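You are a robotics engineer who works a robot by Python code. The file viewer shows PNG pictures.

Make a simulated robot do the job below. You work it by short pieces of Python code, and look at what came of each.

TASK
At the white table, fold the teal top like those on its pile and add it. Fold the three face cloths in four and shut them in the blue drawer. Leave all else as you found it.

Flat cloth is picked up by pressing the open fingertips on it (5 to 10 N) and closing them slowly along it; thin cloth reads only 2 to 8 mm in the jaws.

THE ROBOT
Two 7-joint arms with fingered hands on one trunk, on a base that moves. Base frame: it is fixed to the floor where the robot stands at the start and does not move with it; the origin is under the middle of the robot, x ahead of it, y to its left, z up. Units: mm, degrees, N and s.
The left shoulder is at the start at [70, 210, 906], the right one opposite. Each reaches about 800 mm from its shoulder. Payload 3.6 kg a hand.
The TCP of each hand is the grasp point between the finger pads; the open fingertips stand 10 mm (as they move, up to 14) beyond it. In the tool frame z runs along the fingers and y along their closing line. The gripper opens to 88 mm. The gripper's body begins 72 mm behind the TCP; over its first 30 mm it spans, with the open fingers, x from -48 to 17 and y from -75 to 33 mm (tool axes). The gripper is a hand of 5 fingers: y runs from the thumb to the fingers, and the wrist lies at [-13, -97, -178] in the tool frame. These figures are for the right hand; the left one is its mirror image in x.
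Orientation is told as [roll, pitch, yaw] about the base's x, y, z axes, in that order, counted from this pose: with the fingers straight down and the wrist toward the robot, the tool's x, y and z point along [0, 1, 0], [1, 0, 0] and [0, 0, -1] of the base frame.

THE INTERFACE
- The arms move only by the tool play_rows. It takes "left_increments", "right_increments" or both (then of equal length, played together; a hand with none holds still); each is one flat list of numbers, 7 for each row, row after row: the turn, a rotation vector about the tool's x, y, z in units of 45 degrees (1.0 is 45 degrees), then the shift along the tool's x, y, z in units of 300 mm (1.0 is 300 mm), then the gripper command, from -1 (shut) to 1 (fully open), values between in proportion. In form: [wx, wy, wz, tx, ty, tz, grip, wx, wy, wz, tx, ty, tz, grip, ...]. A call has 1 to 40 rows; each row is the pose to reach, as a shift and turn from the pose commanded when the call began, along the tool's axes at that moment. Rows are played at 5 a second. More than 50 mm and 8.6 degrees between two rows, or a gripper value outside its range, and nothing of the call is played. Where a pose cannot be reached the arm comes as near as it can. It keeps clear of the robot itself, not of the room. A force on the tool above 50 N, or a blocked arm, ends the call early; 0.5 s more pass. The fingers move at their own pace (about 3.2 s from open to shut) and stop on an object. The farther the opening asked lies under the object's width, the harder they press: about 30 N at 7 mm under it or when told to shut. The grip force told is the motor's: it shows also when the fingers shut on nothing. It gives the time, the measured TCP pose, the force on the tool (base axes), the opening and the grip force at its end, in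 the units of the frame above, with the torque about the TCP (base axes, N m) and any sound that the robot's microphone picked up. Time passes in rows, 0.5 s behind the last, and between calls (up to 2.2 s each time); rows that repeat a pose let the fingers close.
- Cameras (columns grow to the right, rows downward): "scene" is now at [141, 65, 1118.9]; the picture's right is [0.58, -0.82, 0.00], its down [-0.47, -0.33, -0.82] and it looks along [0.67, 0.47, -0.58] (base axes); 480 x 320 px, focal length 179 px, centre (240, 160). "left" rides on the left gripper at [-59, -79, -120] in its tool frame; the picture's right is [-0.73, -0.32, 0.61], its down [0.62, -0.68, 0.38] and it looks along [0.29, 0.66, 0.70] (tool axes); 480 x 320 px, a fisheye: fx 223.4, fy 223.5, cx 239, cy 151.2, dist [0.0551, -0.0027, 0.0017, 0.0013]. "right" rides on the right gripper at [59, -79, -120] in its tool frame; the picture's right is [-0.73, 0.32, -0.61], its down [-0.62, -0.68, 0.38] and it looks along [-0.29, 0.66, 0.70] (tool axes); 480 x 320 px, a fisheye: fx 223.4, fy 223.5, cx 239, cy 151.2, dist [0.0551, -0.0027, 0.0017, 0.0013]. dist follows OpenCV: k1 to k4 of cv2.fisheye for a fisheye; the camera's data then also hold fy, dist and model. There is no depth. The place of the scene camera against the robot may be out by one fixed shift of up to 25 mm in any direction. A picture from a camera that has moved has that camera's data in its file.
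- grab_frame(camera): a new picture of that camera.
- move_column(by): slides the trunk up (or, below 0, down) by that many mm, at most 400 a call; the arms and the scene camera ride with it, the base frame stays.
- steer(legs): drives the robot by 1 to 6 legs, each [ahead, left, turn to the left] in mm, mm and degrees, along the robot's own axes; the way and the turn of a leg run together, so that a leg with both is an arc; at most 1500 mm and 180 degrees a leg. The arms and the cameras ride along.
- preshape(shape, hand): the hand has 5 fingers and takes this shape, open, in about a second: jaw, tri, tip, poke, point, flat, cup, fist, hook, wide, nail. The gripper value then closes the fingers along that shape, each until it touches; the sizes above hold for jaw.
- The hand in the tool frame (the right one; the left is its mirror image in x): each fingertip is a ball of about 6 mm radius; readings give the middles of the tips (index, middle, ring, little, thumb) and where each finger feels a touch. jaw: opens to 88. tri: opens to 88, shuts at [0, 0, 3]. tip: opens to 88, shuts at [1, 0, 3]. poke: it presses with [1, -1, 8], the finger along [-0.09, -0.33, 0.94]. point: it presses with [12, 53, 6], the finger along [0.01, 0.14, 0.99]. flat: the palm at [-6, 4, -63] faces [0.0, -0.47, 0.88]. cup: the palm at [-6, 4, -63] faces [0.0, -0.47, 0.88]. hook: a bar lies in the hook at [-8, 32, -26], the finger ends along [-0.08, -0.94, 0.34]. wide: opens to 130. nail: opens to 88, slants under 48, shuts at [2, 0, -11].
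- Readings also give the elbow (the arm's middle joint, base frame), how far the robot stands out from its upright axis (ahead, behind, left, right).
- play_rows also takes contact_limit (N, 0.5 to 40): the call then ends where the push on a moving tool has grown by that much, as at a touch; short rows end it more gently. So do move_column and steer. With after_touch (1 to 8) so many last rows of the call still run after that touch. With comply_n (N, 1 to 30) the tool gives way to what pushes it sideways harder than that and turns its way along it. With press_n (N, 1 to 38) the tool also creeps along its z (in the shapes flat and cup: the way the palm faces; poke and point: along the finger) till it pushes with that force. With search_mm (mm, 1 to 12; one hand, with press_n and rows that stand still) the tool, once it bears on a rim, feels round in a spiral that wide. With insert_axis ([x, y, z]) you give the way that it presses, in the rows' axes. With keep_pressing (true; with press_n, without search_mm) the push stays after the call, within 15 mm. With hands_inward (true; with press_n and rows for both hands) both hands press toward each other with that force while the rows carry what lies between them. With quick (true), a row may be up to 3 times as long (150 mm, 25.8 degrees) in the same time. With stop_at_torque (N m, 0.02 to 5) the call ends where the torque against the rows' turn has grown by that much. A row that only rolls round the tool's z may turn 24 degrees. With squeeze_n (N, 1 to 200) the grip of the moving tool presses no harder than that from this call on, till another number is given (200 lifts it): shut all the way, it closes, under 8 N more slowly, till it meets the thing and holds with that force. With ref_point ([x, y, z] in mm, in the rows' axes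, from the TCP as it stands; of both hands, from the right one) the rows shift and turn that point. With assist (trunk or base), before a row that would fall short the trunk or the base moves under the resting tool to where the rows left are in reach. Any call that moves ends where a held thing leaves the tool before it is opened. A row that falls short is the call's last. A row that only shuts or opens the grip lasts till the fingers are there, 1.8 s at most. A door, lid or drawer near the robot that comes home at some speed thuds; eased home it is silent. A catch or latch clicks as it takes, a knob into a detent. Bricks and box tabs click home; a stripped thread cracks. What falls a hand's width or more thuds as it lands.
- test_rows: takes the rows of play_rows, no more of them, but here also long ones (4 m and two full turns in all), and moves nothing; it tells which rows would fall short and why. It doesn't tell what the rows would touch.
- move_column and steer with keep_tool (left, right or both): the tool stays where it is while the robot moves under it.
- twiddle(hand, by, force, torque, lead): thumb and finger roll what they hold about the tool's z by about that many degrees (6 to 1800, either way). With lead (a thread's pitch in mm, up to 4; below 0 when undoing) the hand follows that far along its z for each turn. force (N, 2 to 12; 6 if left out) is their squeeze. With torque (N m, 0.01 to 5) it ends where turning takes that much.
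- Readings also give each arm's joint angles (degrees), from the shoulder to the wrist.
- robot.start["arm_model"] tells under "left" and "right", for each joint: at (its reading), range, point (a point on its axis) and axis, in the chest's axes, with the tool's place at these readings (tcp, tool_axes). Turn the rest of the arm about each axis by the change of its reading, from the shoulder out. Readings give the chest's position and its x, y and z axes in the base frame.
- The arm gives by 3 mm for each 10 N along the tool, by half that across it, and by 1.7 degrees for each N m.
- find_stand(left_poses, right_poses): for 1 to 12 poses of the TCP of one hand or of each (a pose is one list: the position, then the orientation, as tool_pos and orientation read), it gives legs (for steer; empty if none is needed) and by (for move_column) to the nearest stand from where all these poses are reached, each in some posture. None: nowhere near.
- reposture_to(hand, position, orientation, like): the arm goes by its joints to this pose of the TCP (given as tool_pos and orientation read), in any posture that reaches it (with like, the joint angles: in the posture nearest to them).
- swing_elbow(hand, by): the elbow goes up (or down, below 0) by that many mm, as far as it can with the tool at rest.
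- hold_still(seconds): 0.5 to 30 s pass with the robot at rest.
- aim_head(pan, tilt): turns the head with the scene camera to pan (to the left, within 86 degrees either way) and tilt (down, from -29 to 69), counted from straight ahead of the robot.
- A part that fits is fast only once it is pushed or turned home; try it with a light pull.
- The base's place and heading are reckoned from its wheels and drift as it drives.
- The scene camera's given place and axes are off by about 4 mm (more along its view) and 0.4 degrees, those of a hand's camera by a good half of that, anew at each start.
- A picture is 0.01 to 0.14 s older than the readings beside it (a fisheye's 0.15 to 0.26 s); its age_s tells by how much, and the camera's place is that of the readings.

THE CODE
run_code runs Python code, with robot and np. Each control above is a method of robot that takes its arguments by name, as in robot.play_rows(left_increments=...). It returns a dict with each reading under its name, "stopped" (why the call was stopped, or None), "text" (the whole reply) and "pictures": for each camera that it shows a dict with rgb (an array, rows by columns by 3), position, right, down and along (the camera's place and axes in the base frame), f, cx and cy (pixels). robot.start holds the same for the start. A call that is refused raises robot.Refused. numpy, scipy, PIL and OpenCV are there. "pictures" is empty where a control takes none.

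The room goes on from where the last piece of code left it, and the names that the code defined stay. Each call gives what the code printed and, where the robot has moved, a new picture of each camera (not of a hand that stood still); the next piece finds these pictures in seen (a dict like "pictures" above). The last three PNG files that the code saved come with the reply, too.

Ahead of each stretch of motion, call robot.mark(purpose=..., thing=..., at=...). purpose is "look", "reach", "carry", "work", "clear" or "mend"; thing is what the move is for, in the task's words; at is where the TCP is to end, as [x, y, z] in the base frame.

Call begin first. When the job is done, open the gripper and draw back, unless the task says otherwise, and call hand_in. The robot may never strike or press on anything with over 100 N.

Request:
begin()

```text
The code runs in /workdir/runs/start0.
time_s: 0.0
left_tool_pos: [333.3, 460.8, 863.4]
left_orientation: [0.0, 0.0, 0.0]
left_wrist_force: [0.0, 0.0, 0.0]
left_moment: [0.0, 0.0, 0.0]
left_finger_gap: 87.7
left_finger_force: 0.1
left_shape: jaw
left_fingertips: [[-4.7, 49.8, 2.4], [8.6, 49.5, 2.9], [22.8, 50.5, 0.0], [36.2, 48.5, -16.3], [0.9, -49.9, 1.2]]
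left_joint angles: [57.3, 125.9, -45.3, 122.8, 111.0, -56.8, 6.1]
left_elbow: [-56.0, 471.0, 1012.0]
right_tool_pos: [467.0, 81.0, 894.1]
right_orientation: [0.0, 0.1, 0.0]
right_wrist_force: [0.0, 0.0, 0.0]
right_moment: [0.0, 0.0, 0.0]
right_finger_gap: 87.7
right_finger_force: 0.0
right_shape: jaw
right_fingertips: [[5.1, 49.4, 1.7], [-9.3, 50.0, 3.0], [-22.7, 50.2, -0.3], [-36.5, 48.1, -15.7], [-0.1, -49.6, 0.7]]
right_joint angles: [140.3, 3.7, -112.6, 96.9, -78.4, 67.3, -91.7]
right_elbow: [275.0, -203.0, 1136.0]
trunk travel left (down, up): [-442.0, 498.0]
robot x, y, heading: [5.4, -3.8, -0.1]
stands out: [530.0, 270.0, 550.0, 270.0]
chest position: [1.3, 1.6, 906.0]
chest axes: [[1.0, 0.0, -0.0015], [0.0, 1.0, -0.0018], [0.0015, 0.0018, 1.0]]
head pan, tilt: [35.2, 35.2]
at 0 s; pictures: scene, right, left
```

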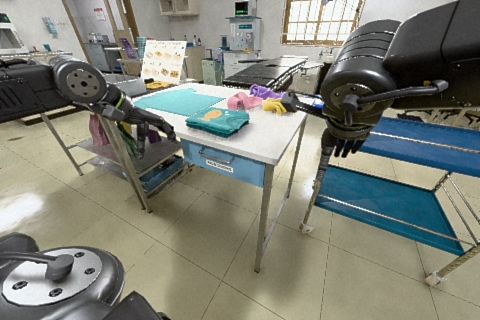

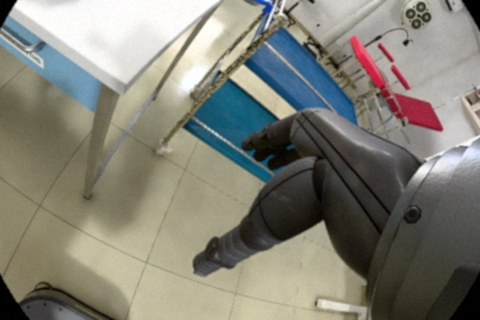

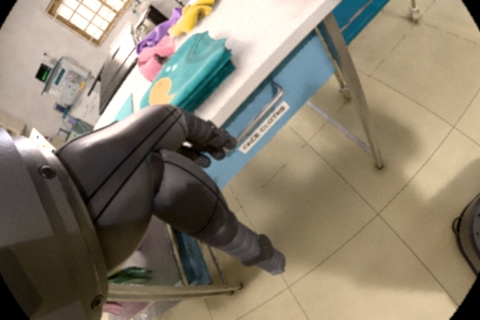

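```python
from PIL import Image
import cv2, json
s=robot.start
print(s.keys())
for k,v in s['pictures'].items():
    print(k,{a:(b if a!='rgb' else b.shape) for a,b in v.items()})
print(s['arm_model'])
def big(p,name,f=3,box=None):
    im=Image.fromarray(p['rgb'] if isinstance(p,dict) else p)
    if box: im=im.crop(box)
    im=im.resize((int(im.width*f),int(im.height*f)),Image.LANCZOS); im.save(name)
big(s['pictures']['scene'],'a.png',6,(100,20,340,220))
big(s['pictures']['left'],'b.png',3)
```

```text
dict_keys(['stopped', 'text', 'time_s', 'left_tool_pos', 'left_orientation', 'left_wrist_force', 'left_moment', 'left_finger_gap', 'left_finger_force', 'left_shape', 'left_fingertips', 'left_joint angles', 'left_elbow', 'right_tool_pos', 'right_orientation', 'right_wrist_force', 'right_moment', 'right_finger_gap', 'right_finger_force', 'right_shape', 'right_fingertips', 'right_joint angles', 'right_elbow', 'trunk travel left (down, up)', 'robot x, y, heading', 'stands out', 'chest position', 'chest axes', 'head pan, tilt', 'pictures', 'arm_model'])
scene {'position': array([ 141. ,   65. , 1118.9]), 'right': array([ 5.763e-01, -8.172e-01,  6.000e-04]), 'down': array([-0.4719, -0.3334, -0.8161]), 'along': array([ 0.6672,  0.4701, -0.5779]), 'f': 178.6, 'cx': 240.0, 'cy': 160.0, 'age_s': 0.022, 'rgb': (320, 480, 3)}
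right {'position': array([ 389. ,  139.4, 1014.8]), 'right': array([ 0.3236, -0.7249,  0.6081]), 'down': array([-0.6818, -0.6243, -0.3815]), 'along': array([ 0.6562, -0.2911, -0.6962]), 'f': 223.4, 'cx': 239.0, 'cy': 151.2, 'fy': 223.5, 'dist': array([ 0.0551, -0.0027,  0.0017,  0.0013]), 'model': 'fisheye', 'age_s': 0.239, 'rgb': (320, 480, 3)}
left {'position': array([253.5, 401.2, 983.4]), 'right': array([-0.3214, -0.7275, -0.6062]), 'down': array([-0.6819,  0.6219, -0.3849]), 'along': array([ 0.6571,  0.2896, -0.6959]), 'f': 223.4, 'cx': 239.0, 'cy': 151.2, 'fy': 223.5, 'dist': array([ 0.0551, -0.0027,  0.0017,  0.0013]), 'model': 'fisheye', 'age_s': 0.212, 'rgb': (320, 480, 3)}
{'left': {'at': [57.27, 125.9, -45.27, 122.78, 111.04, -56.79, 6.12], 'range': [[-66.0, 170.0], [-23.0, 147.0], [-147.0, 147.0], [2.0, 144.0], [-164.0, 164.0], [-81.0, 81.0], [-172.0, 172.0]], 'point': [[68.7, 140.7, 0.5], [68.7, 208.7, 0.6], [23.2, 283.2, 29.9], [-57.6, 469.1, 106.3], [36.5, 487.2, 124.7], [233.4, 469.7, 137.7], [266.6, 469.9, 93.9]], 'axis': [[0.0, -1.0, -0.0018], [0.5394, -0.0015, 0.842], [0.4938, -0.8095, -0.3178], [0.0968, 0.4143, -0.905], [-0.9939, 0.0885, -0.0658], [-0.0841, -0.9942, -0.0673], [-0.6041, -0.0029, 0.7969]], 'slides': [False, False, False, False, False, False, False], 'tcp': [330.8, 457.7, -39.9], 'tool_axes': [[-0.0008, 1.0, 0.003], [1.0, 0.0008, 0.0029], [0.0029, 0.003, -1.0]]}, 'right': {'at': [140.31, 3.73, -112.57, 96.94, -78.44, 67.32, -91.69], 'range': [[-66.0, 170.0], [-23.0, 147.0], [-147.0, 147.0], [2.0, 144.0], [-164.0, 164.0], [-81.0, 81.0], [-172.0, 172.0]], 'point': [[68.7, -144.0, 0.0], [68.7, -211.9, -0.1], [127.2, -218.0, 70.6], [273.6, -205.5, 229.9], [316.9, -118.1, 224.6], [367.3, 64.7, 167.5], [400.4, 64.8, 123.6]], 'axis': [[0.0, -1.0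, -0.0018], [0.7704, 0.0011, -0.6375], [0.6362, -0.0664, 0.7687], [-0.6955, 0.3819, 0.6086], [0.2546, 0.9231, -0.2882], [-0.7977, 0.032, -0.6022], [0.6026, 0.0023, -0.798]], 'slides': [False, False, False, False, False, False, False], 'tcp': [464.4, 77.8, -10.2], 'tool_axes': [[0.0006, 1.0, 0.0033], [1.0, -0.0006, 0.001], [0.001, 0.0033, -1.0]]}}
at 0 s; pictures: a.png, b.png
```

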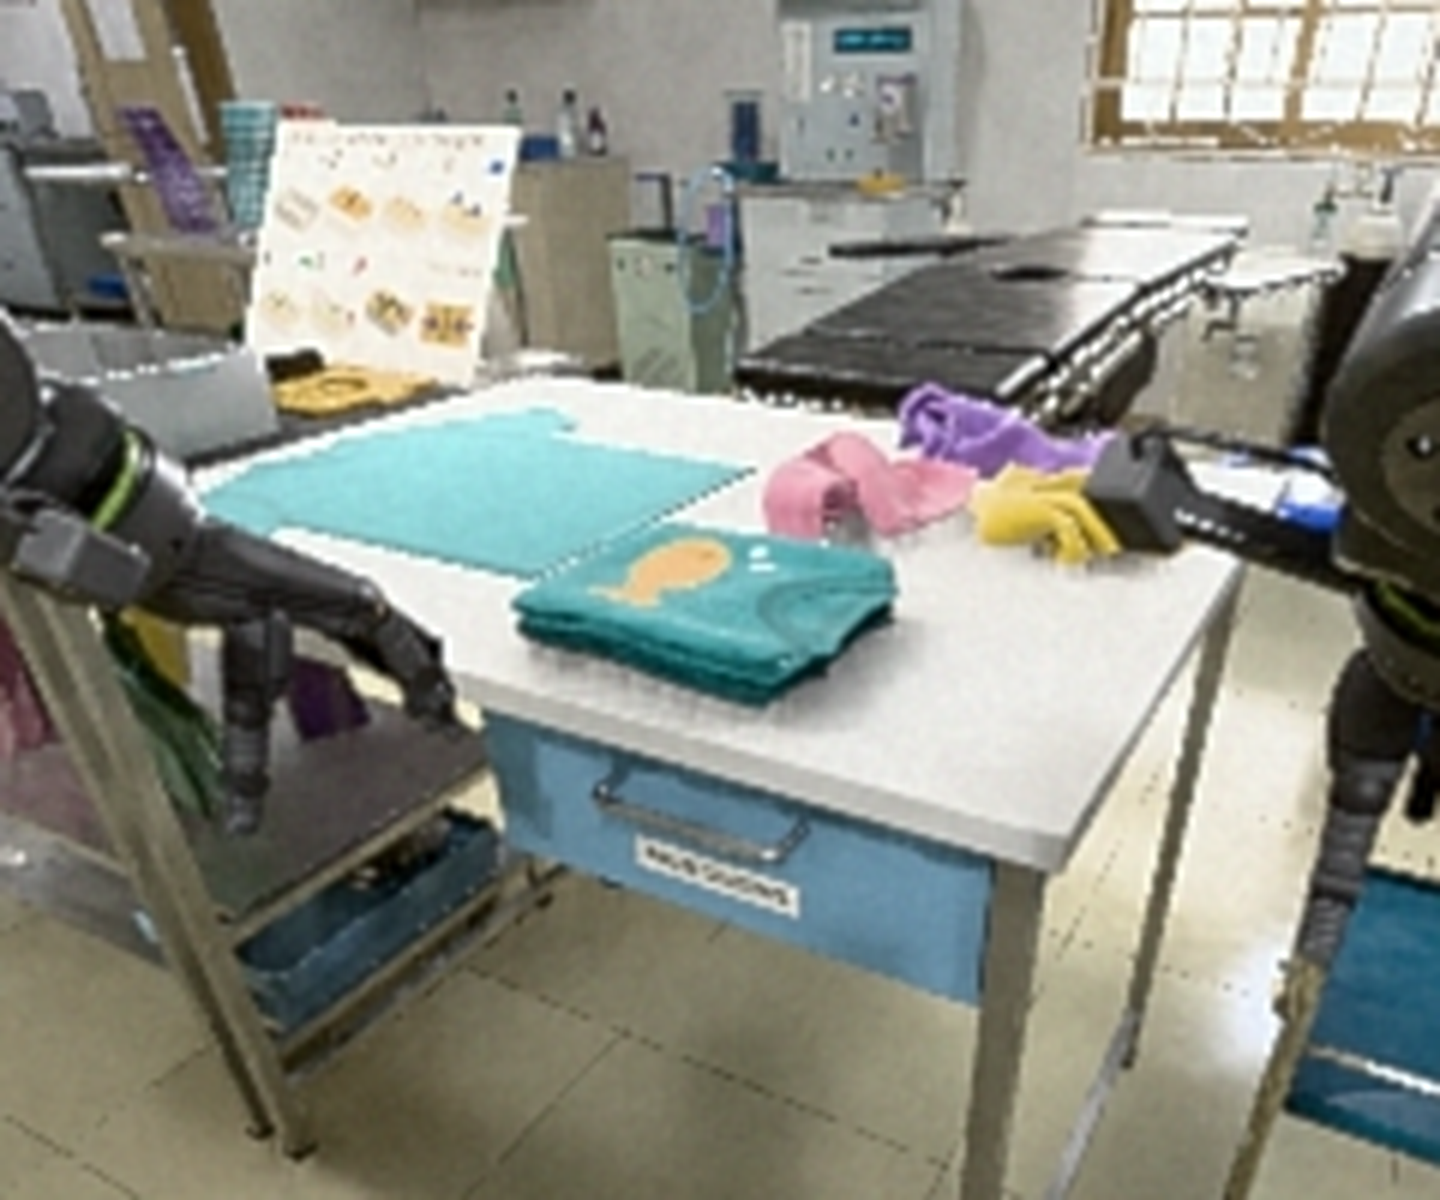

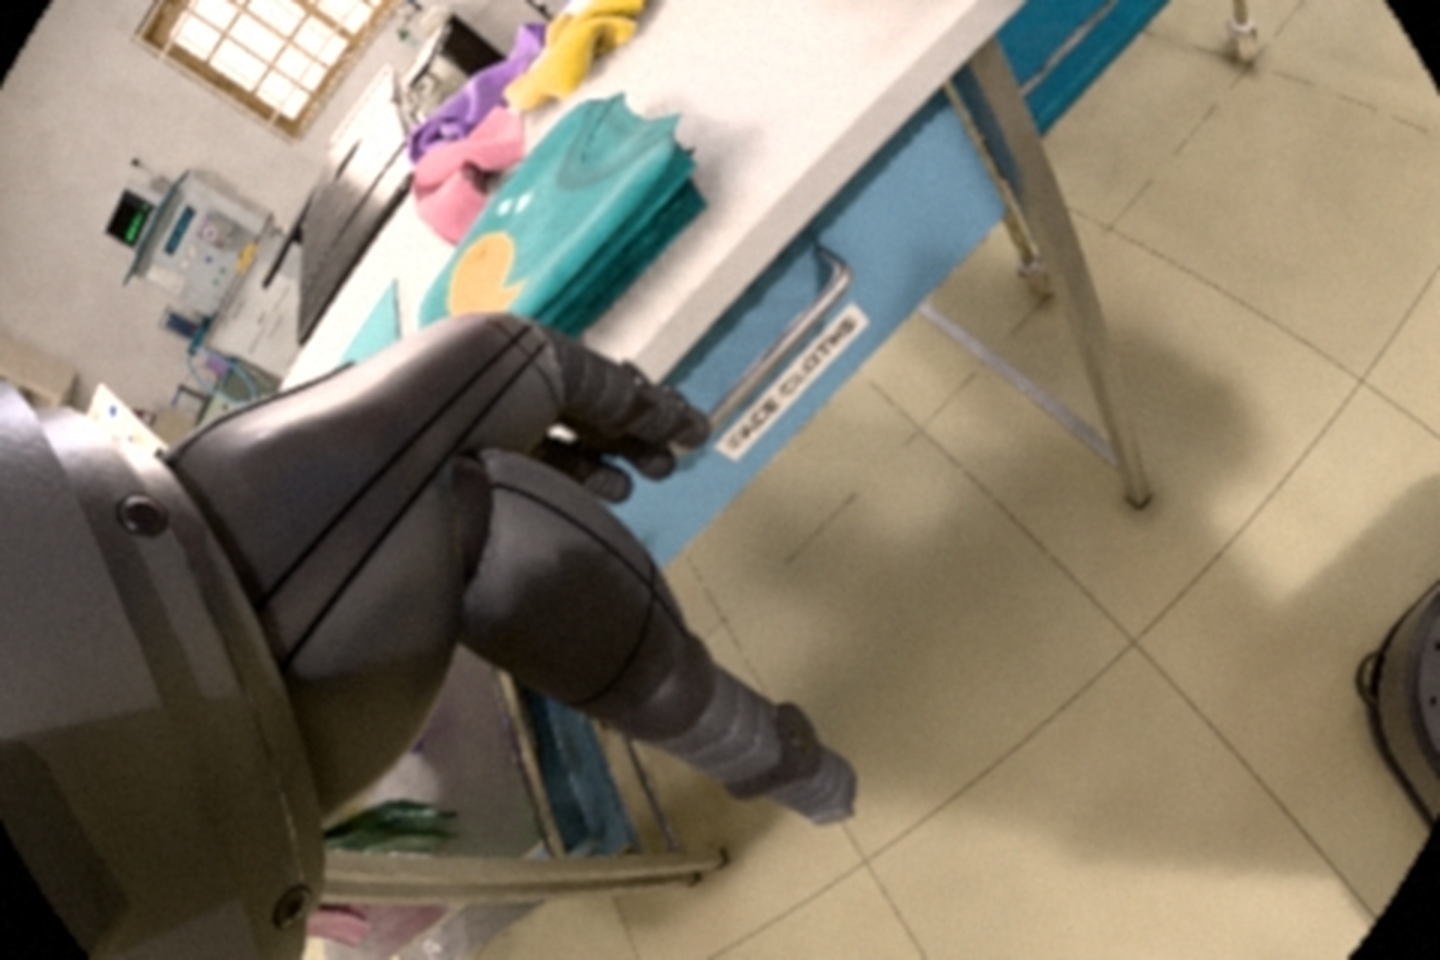

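```python
from scipy.spatial.transform import Rotation as Rot
def ray(p,u,v):
    if p.get('model')=='fisheye':
        K=np.array([[p['f'],0,p['cx']],[0,p['fy'],p['cy']],[0,0,1.]])
        x=(u-p['cx'])/p['f']; y=(v-p['cy'])/p['fy']; td=np.hypot(x,y); k=p['dist']; t=td
        for _ in range(20):
            t=td/(1+k[0]*t**2+k[1]*t**4+k[2]*t**6+k[3]*t**8)
        sc=np.sin(t)/max(td,1e-9)
        d=np.array([x*sc,y*sc,np.cos(t)])
    else:
        d=np.array([(u-p['cx'])/p['f'],(v-p['cy'])/p['f'],1.])
    w=d[0]*np.array(p['right'])+d[1]*np.array(p['down'])+d[2]*np.array(p['along'])
    return np.array(p['position'],float),w/np.linalg.norm(w)
def onz(p,u,v,z):
    o,d=ray(p,u,v); return o+d*(z-o[2])/d[2]
def proj(p,P):
    P=np.asarray(P,float); Q=P-np.array(p['position'])
    x=Q@np.array(p['right']); y=Q@np.array(p['down']); z=Q@np.array(p['along'])
    if p.get('model')=='fisheye':
        r=np.hypot(x,y); t=np.arctan2(r,z); k=p['dist']
        td=t*(1+k[0]*t**2+k[1]*t**4+k[2]*t**6+k[3]*t**8)
        return np.stack([p['cx']+p['f']*td*x/np.maximum(r,1e-9),p['cy']+p['fy']*td*y/np.maximum(r,1e-9)],-1)
    z=np.where(z>1,z,1e-3)
    return np.stack([p['cx']+p['f']*x/z,p['cy']+p['f']*y/z],-1)
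def tri(*obs):
    A=np.zeros((3,3));b=np.zeros(3);R=[]
    for p,u,v in obs:
        o,d=ray(p,u,v);M=np.eye(3)-np.outer(d,d);A+=M;b+=M@o;R.append((o,M))
    X=np.linalg.solve(A,b)
    return X.round(1),[round(float(np.linalg.norm(M@(X-o))),1) for o,M in R]
np.set_printoptions(suppress=True,precision=1,linewidth=150)
P0=s['pictures'];S,L,R=P0['scene'],P0['left'],P0['right']
big(R,'a.png',4,(0,0,300,230))
print('corner',tri((S,277.2,159.7),(R,125,86)))
print('foot',tri((S,257,271),(L,379,167),(R,87,197)), onz(S,257,271,0))
print('label r-bottom',tri((S,100+797/6,20+918/6),(L,868/3,320/3)))
print('label l-bottom',tri((S,100+637/6,20+868/6),(L,735/3,460/3)))
print('handle r',tri((S,100+775/6,20+855/6),(L,845/3,275/3)))
print('shirt hem far',tri((S,100+755/6,20+468/6),(L,397/3,280/3)))
print('dots',tri((S,100+760/6,20+553/6),(L,505/3,208/3)))
```

```text
corner (array([517.7, 203.8, 843.6]), [4.6, 4.6])
foot (array([576.2, 251.5,   5.9]), [5.2, 4.6, 4.6]) [583.1 255.9   0. ]
label r-bottom (array([561.5, 398.8, 669.9]), [6.5, 6.5])
label l-bottom (array([543. , 523.8, 669. ]), [5.6, 5.6])
handle r (array([534.5, 392.8, 738.1]), [7.4, 7.4])
shirt hem far (array([970.5, 750.6, 799.8]), [8.0, 8.0])
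dots (array([703.9, 529.8, 842.2]), [6.8, 6.8])
at 0 s; pictures: a.png
```

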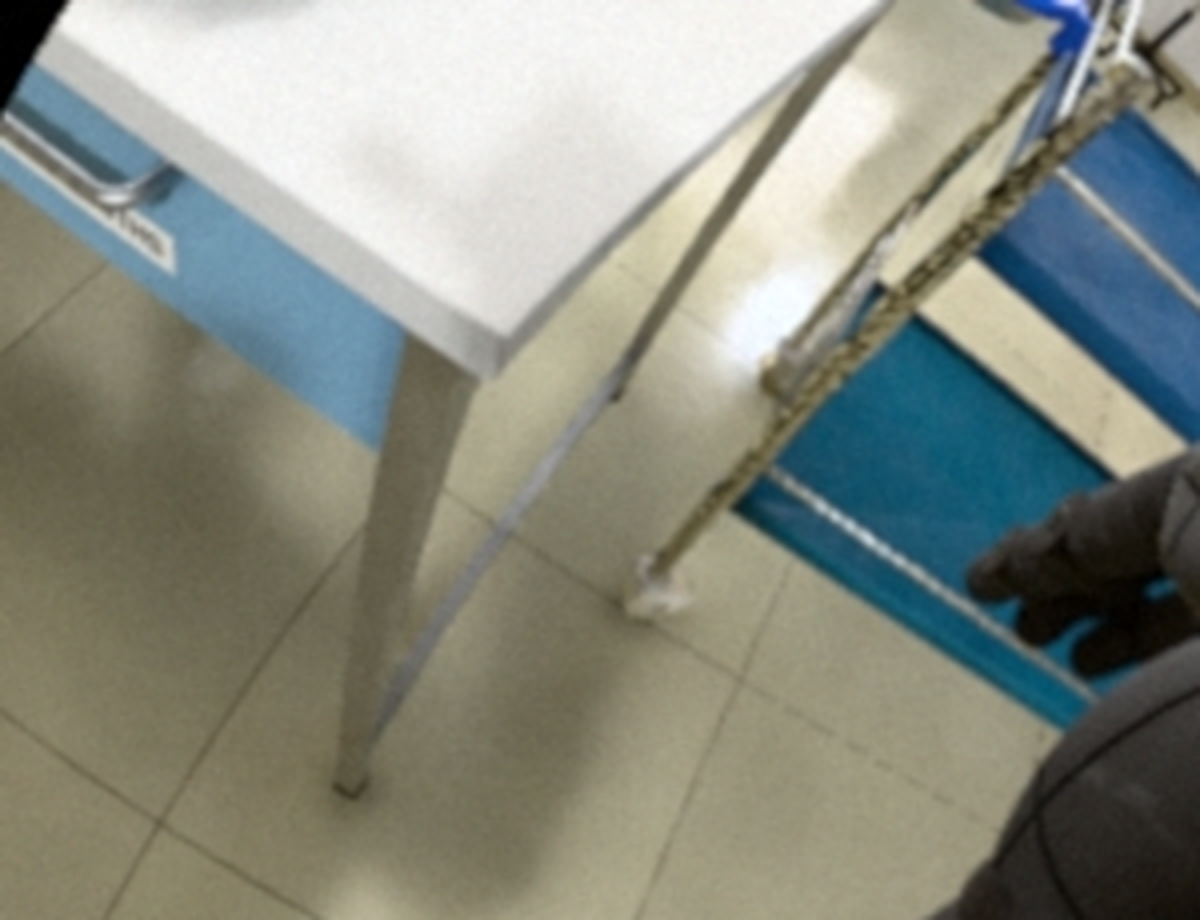

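```python
def ortho(p,z,x0,x1,y0,y1,sc=1.0,grid=100,name=None,interp=cv2.INTER_CUBIC):
    # picture: up = +x, left = +y
    H=int((x1-x0)*sc);W=int((y1-y0)*sc)
    xs=x1-(np.arange(H)+.5)/sc; ys=y1-(np.arange(W)+.5)/sc
    X,Y=np.meshgrid(xs,ys,indexing='ij')
    uv=proj(p,np.stack([X,Y,np.full_like(X,z)],-1)).astype(np.float32)
    im=cv2.remap(p['rgb'],uv[...,0],uv[...,1],interp)
    raw=im.copy()
    if grid:
        ov=im.copy()
        for x in range(int(np.ceil(x0/grid)*grid),int(x1),grid):
            r=int((x1-x)*sc);cv2.line(ov,(0,r),(W,r),(255,0,0),1)
        for y in range(int(np.ceil(y0/grid)*grid),int(y1),grid):
            c=int((y1-y)*sc);cv2.line(ov,(c,0),(c,H),(255,0,0),1)
        im=cv2.addWeighted(ov,.3,im,.7,0)
        for x in range(int(np.ceil(x0/grid)*grid),int(x1),grid):
            r=int((x1-x)*sc);cv2.putText(im,str(x),(2,r-2),0,.45,(200,0,0),1,cv2.LINE_AA)
        for y in range(int(np.ceil(y0/grid)*grid),int(y1),grid):
            c=int((y1-y)*sc);cv2.putText(im,str(y),(c+2,12),0,.45,(200,0,0),1,cv2.LINE_AA)
    if name: Image.fromarray(im).save(name)
    return raw
print(tri((S,277.2,159.7),(R,125.5,84.5)))
print(tri((R,115/4,197/4),(L,845/3,275/3)))
print(tri((R,176/4,275/4),(L,868/3,320/3)))
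ortho(S,825,300,1400,0,1600,0.8,name='a.png')
ortho(L,825,300,1400,0,1600,0.8,name='b.png')
ortho(R,825,300,1400,0,1600,0.8,name='c.png');
```

```text
(array([521.9, 205.6, 840.6]), [4.4, 4.4])
(array([538.7, 392.7, 725.5]), [0.9, 0.9])
(array([571.5, 398.9, 650.7]), [0.6, 0.6])
at 0 s; pictures: a.png, b.png, c.png
```

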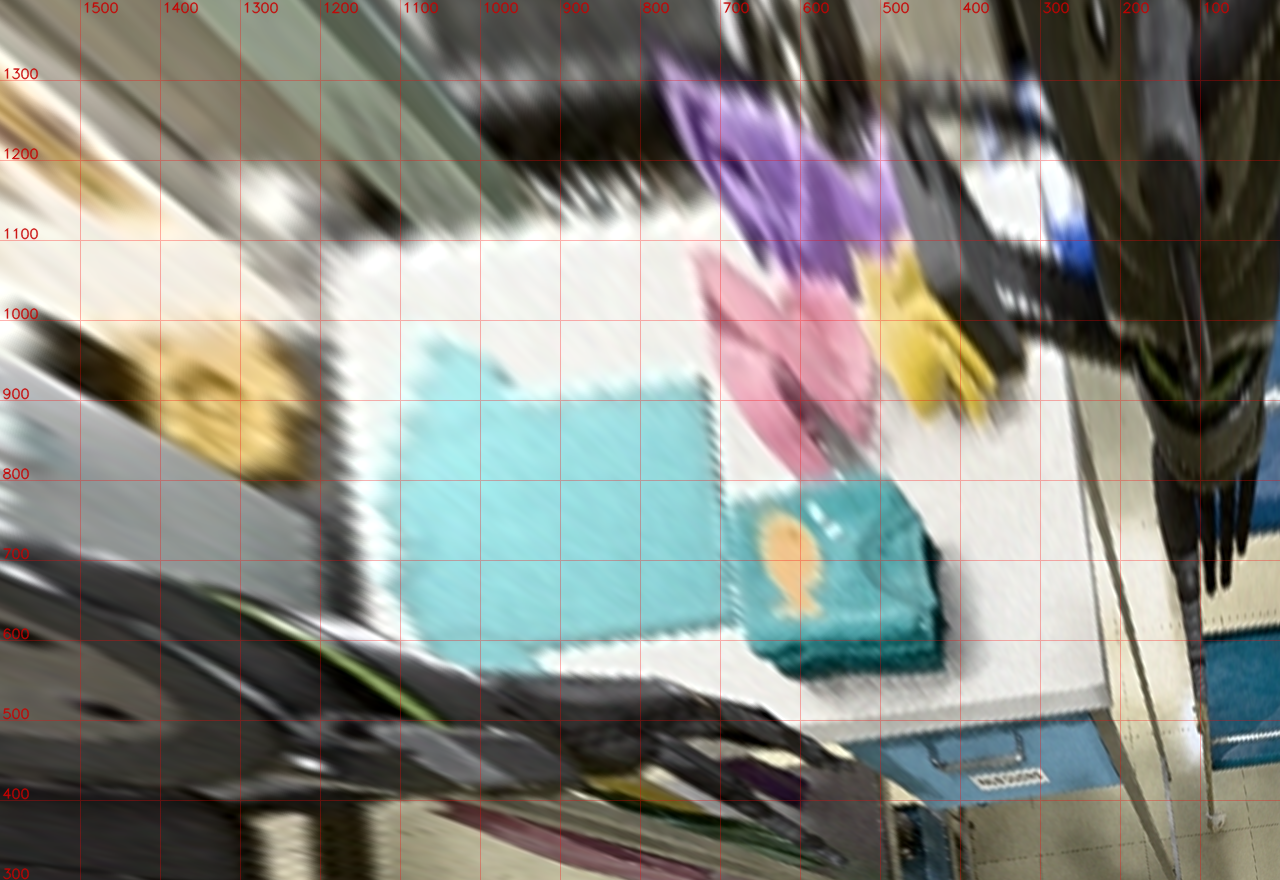

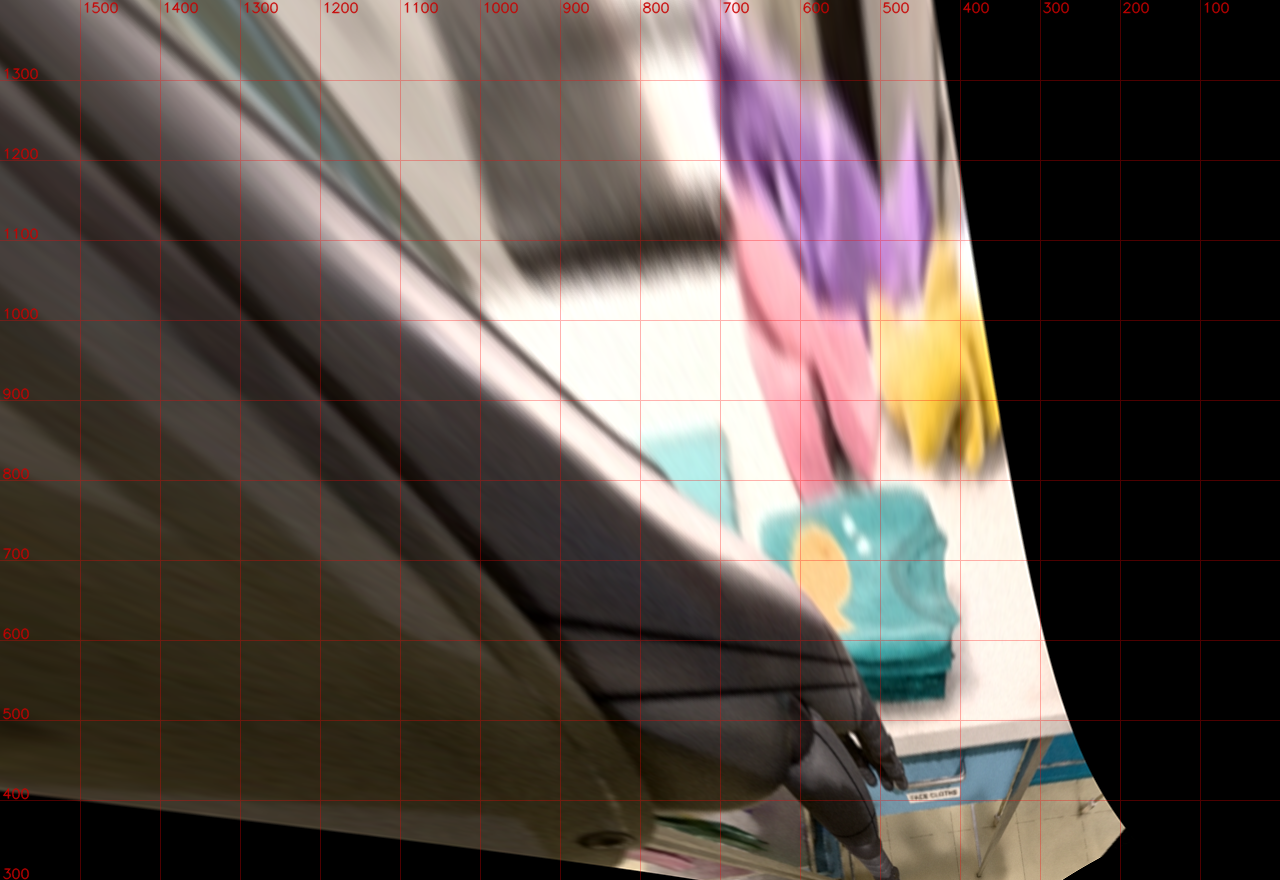

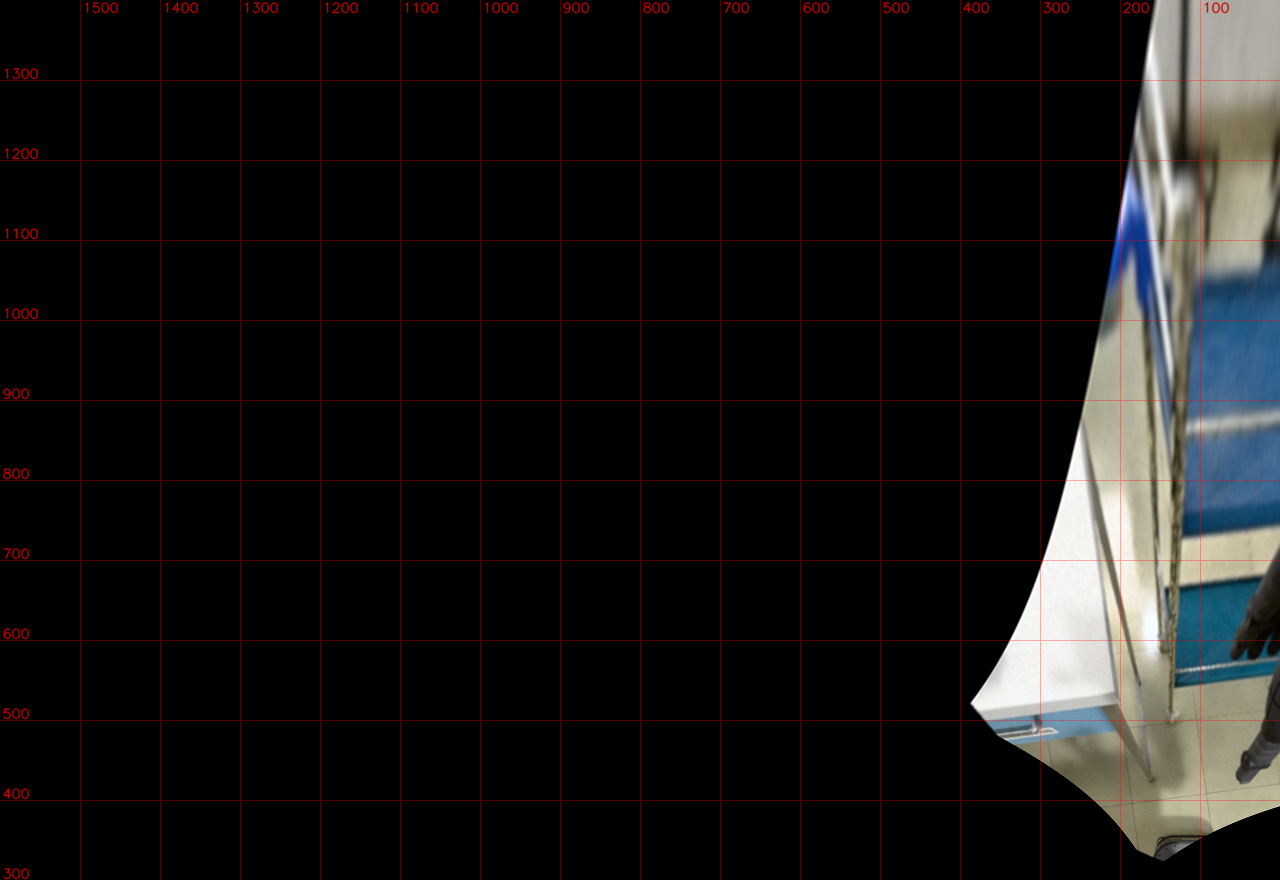

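```python
robot.mark(purpose="reach",thing="teal top",at=[333,461,1183])
r=robot.move_column(by=320)
print(r['text'])
P1={c:robot.grab_frame(camera=c)['pictures'][c] for c in ('scene','left','right')}
big(P1['scene'],'a.png',3)
big(P1['left'],'b.png',3)
```

```text
time_s: 4.4
left_tool_pos: [333.6, 461.1, 1182.9]
left_orientation: [-0.1, 0.0, 0.1]
left_wrist_force: [1.0, -0.2, -0.3]
left_moment: [0.03, 0.08, -0.02]
left_finger_gap: 87.7
left_finger_force: 0.0
left_shape: jaw
left_fingertips: [[-4.7, 49.8, 2.4], [8.6, 49.5, 2.9], [22.8, 50.5, 0.0], [36.2, 48.5, -16.3], [0.9, -49.9, 1.2]]
left_joint angles: [57.3, 125.9, -45.3, 122.8, 111.1, -56.8, 6.2]
left_elbow: [-56.0, 471.0, 1331.0]
right_tool_pos: [467.3, 81.5, 1213.3]
right_orientation: [-0.1, 0.2, 0.0]
right_wrist_force: [0.1, -0.3, -0.8]
right_moment: [0.05, -0.05, 0.02]
right_finger_gap: 87.7
right_finger_force: 0.1
right_shape: jaw
right_fingertips: [[5.1, 49.4, 1.7], [-9.3, 50.0, 3.0], [-22.7, 50.2, -0.3], [-36.5, 48.1, -15.7], [-0.1, -49.6, 0.7]]
right_joint angles: [140.2, 3.7, -112.5, 96.9, -78.4, 67.4, -91.7]
right_elbow: [276.0, -203.0, 1455.0]
trunk travel left (down, up): [-762.0, 178.0]
robot x, y, heading: [5.4, -3.8, -0.1]
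stands out: [530.0, 270.0, 550.0, 270.0]
chest position: [1.8, 2.2, 1225.7]
chest axes: [[1.0, 0.0, -0.0015], [0.0, 1.0, -0.0018], [0.0015, 0.0018, 1.0]]
head pan, tilt: [35.2, 35.2]
at 4 s; pictures: scene, right, left, a.png, b.png
```

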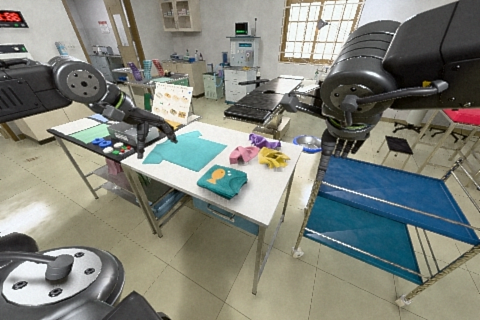

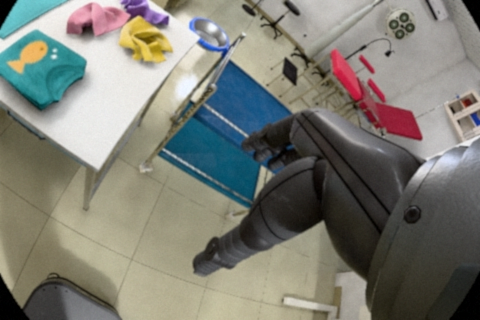

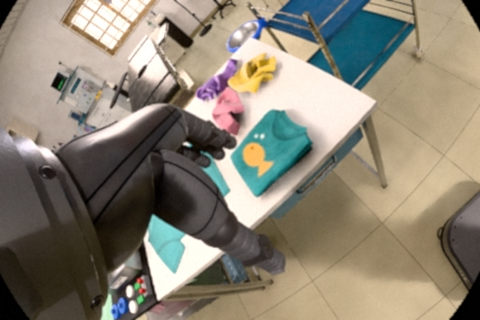

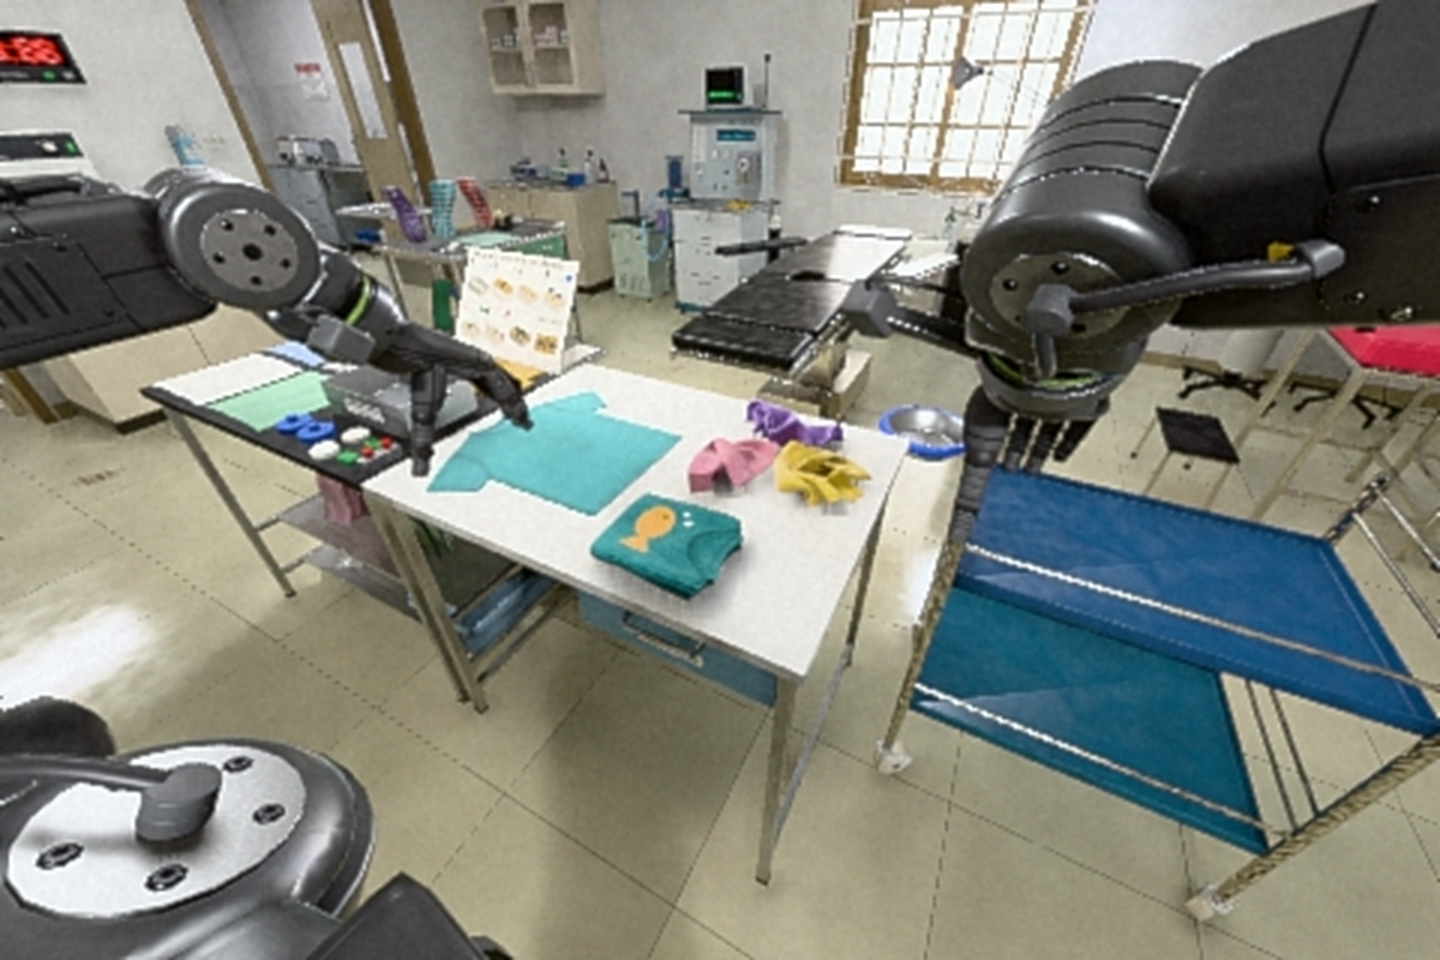

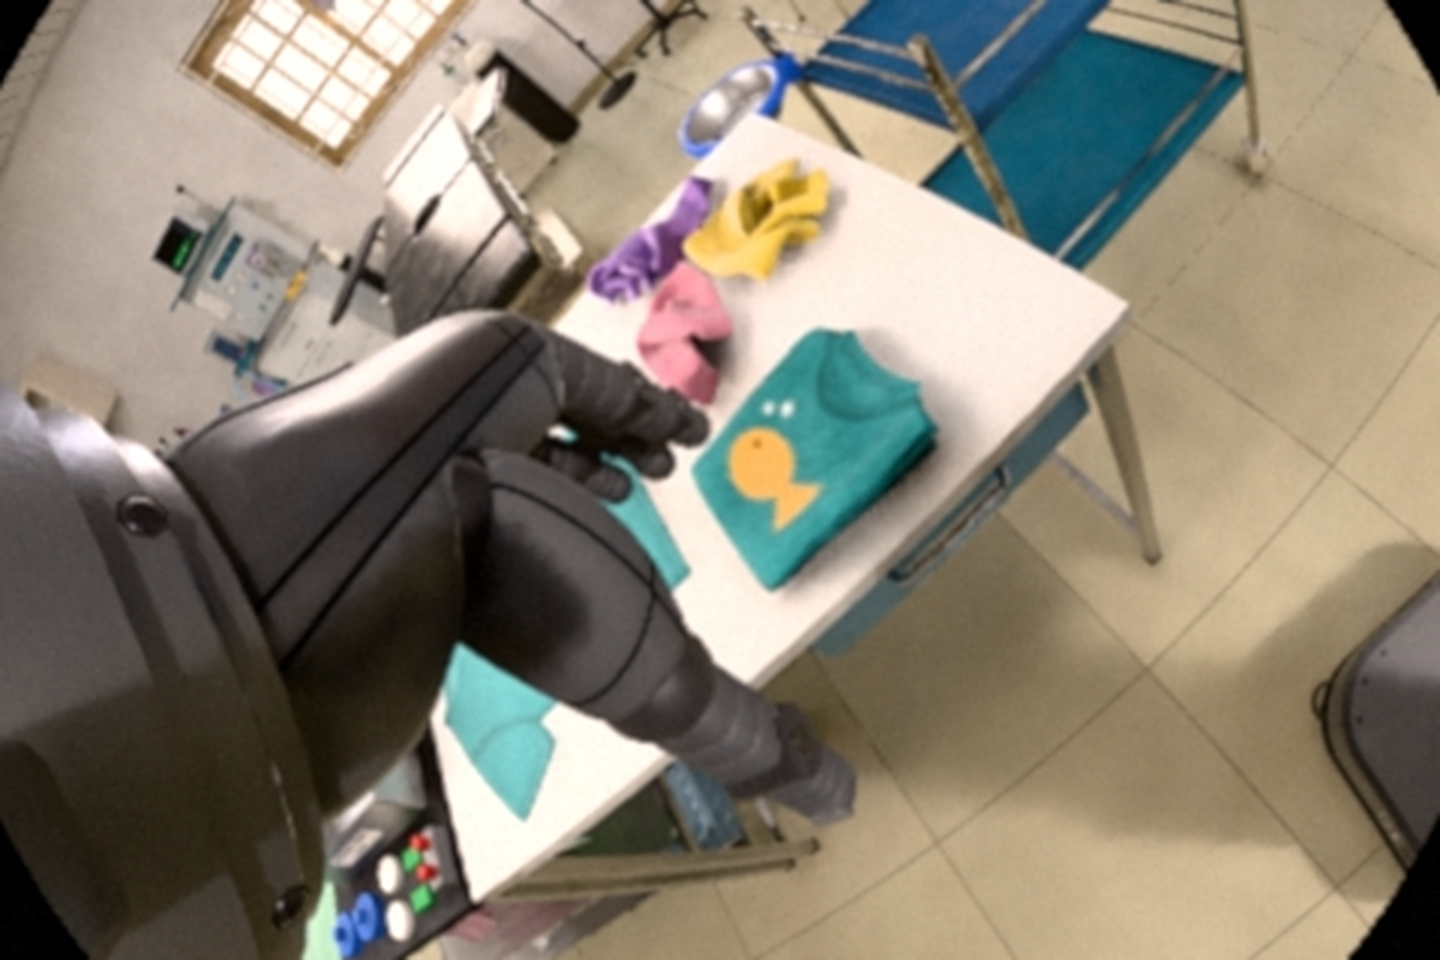

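```python
S1,L1,R1=P1['scene'],P1['left'],P1['right']
print('FR',tri((S,277.2,159.7),(S1,805/3,675/3)), tri((R,125.5,84.5),(L1,1131/3,305/3),(R1,98,170)))
print('FL',tri((S1,362/3,486/3),(L1,474/3,902/3)))
print('hem far',tri((S,100+755/6,20+468/6),(S1,682/3,437/3)))
print('BR',tri((S1,912/3,440/3),(L1,752/3,113/3)))
ortho(S1,805,350,1300,100,1400,1.0,name='a.png')
ortho(L1,805,350,1300,100,1400,1.0,name='b.png')
ortho(R1,805,350,1300,100,1400,1.0,name='c.png');
```

```text
FR (array([561.6, 223.9, 811.6]), [1.4, 1.4]) (array([552.1, 215.1, 800.1]), [1.2, 2.6, 1.5])
FL (array([388.7, 982.2, 909.2]), [3.7, 3.7])
hem far (array([952.5, 740.2, 814. ]), [2.2, 2.2])
BR (array([1250.1,  311.8,  799.7]), [7.6, 7.6])
at 4 s; pictures: a.png, b.png, c.png
```

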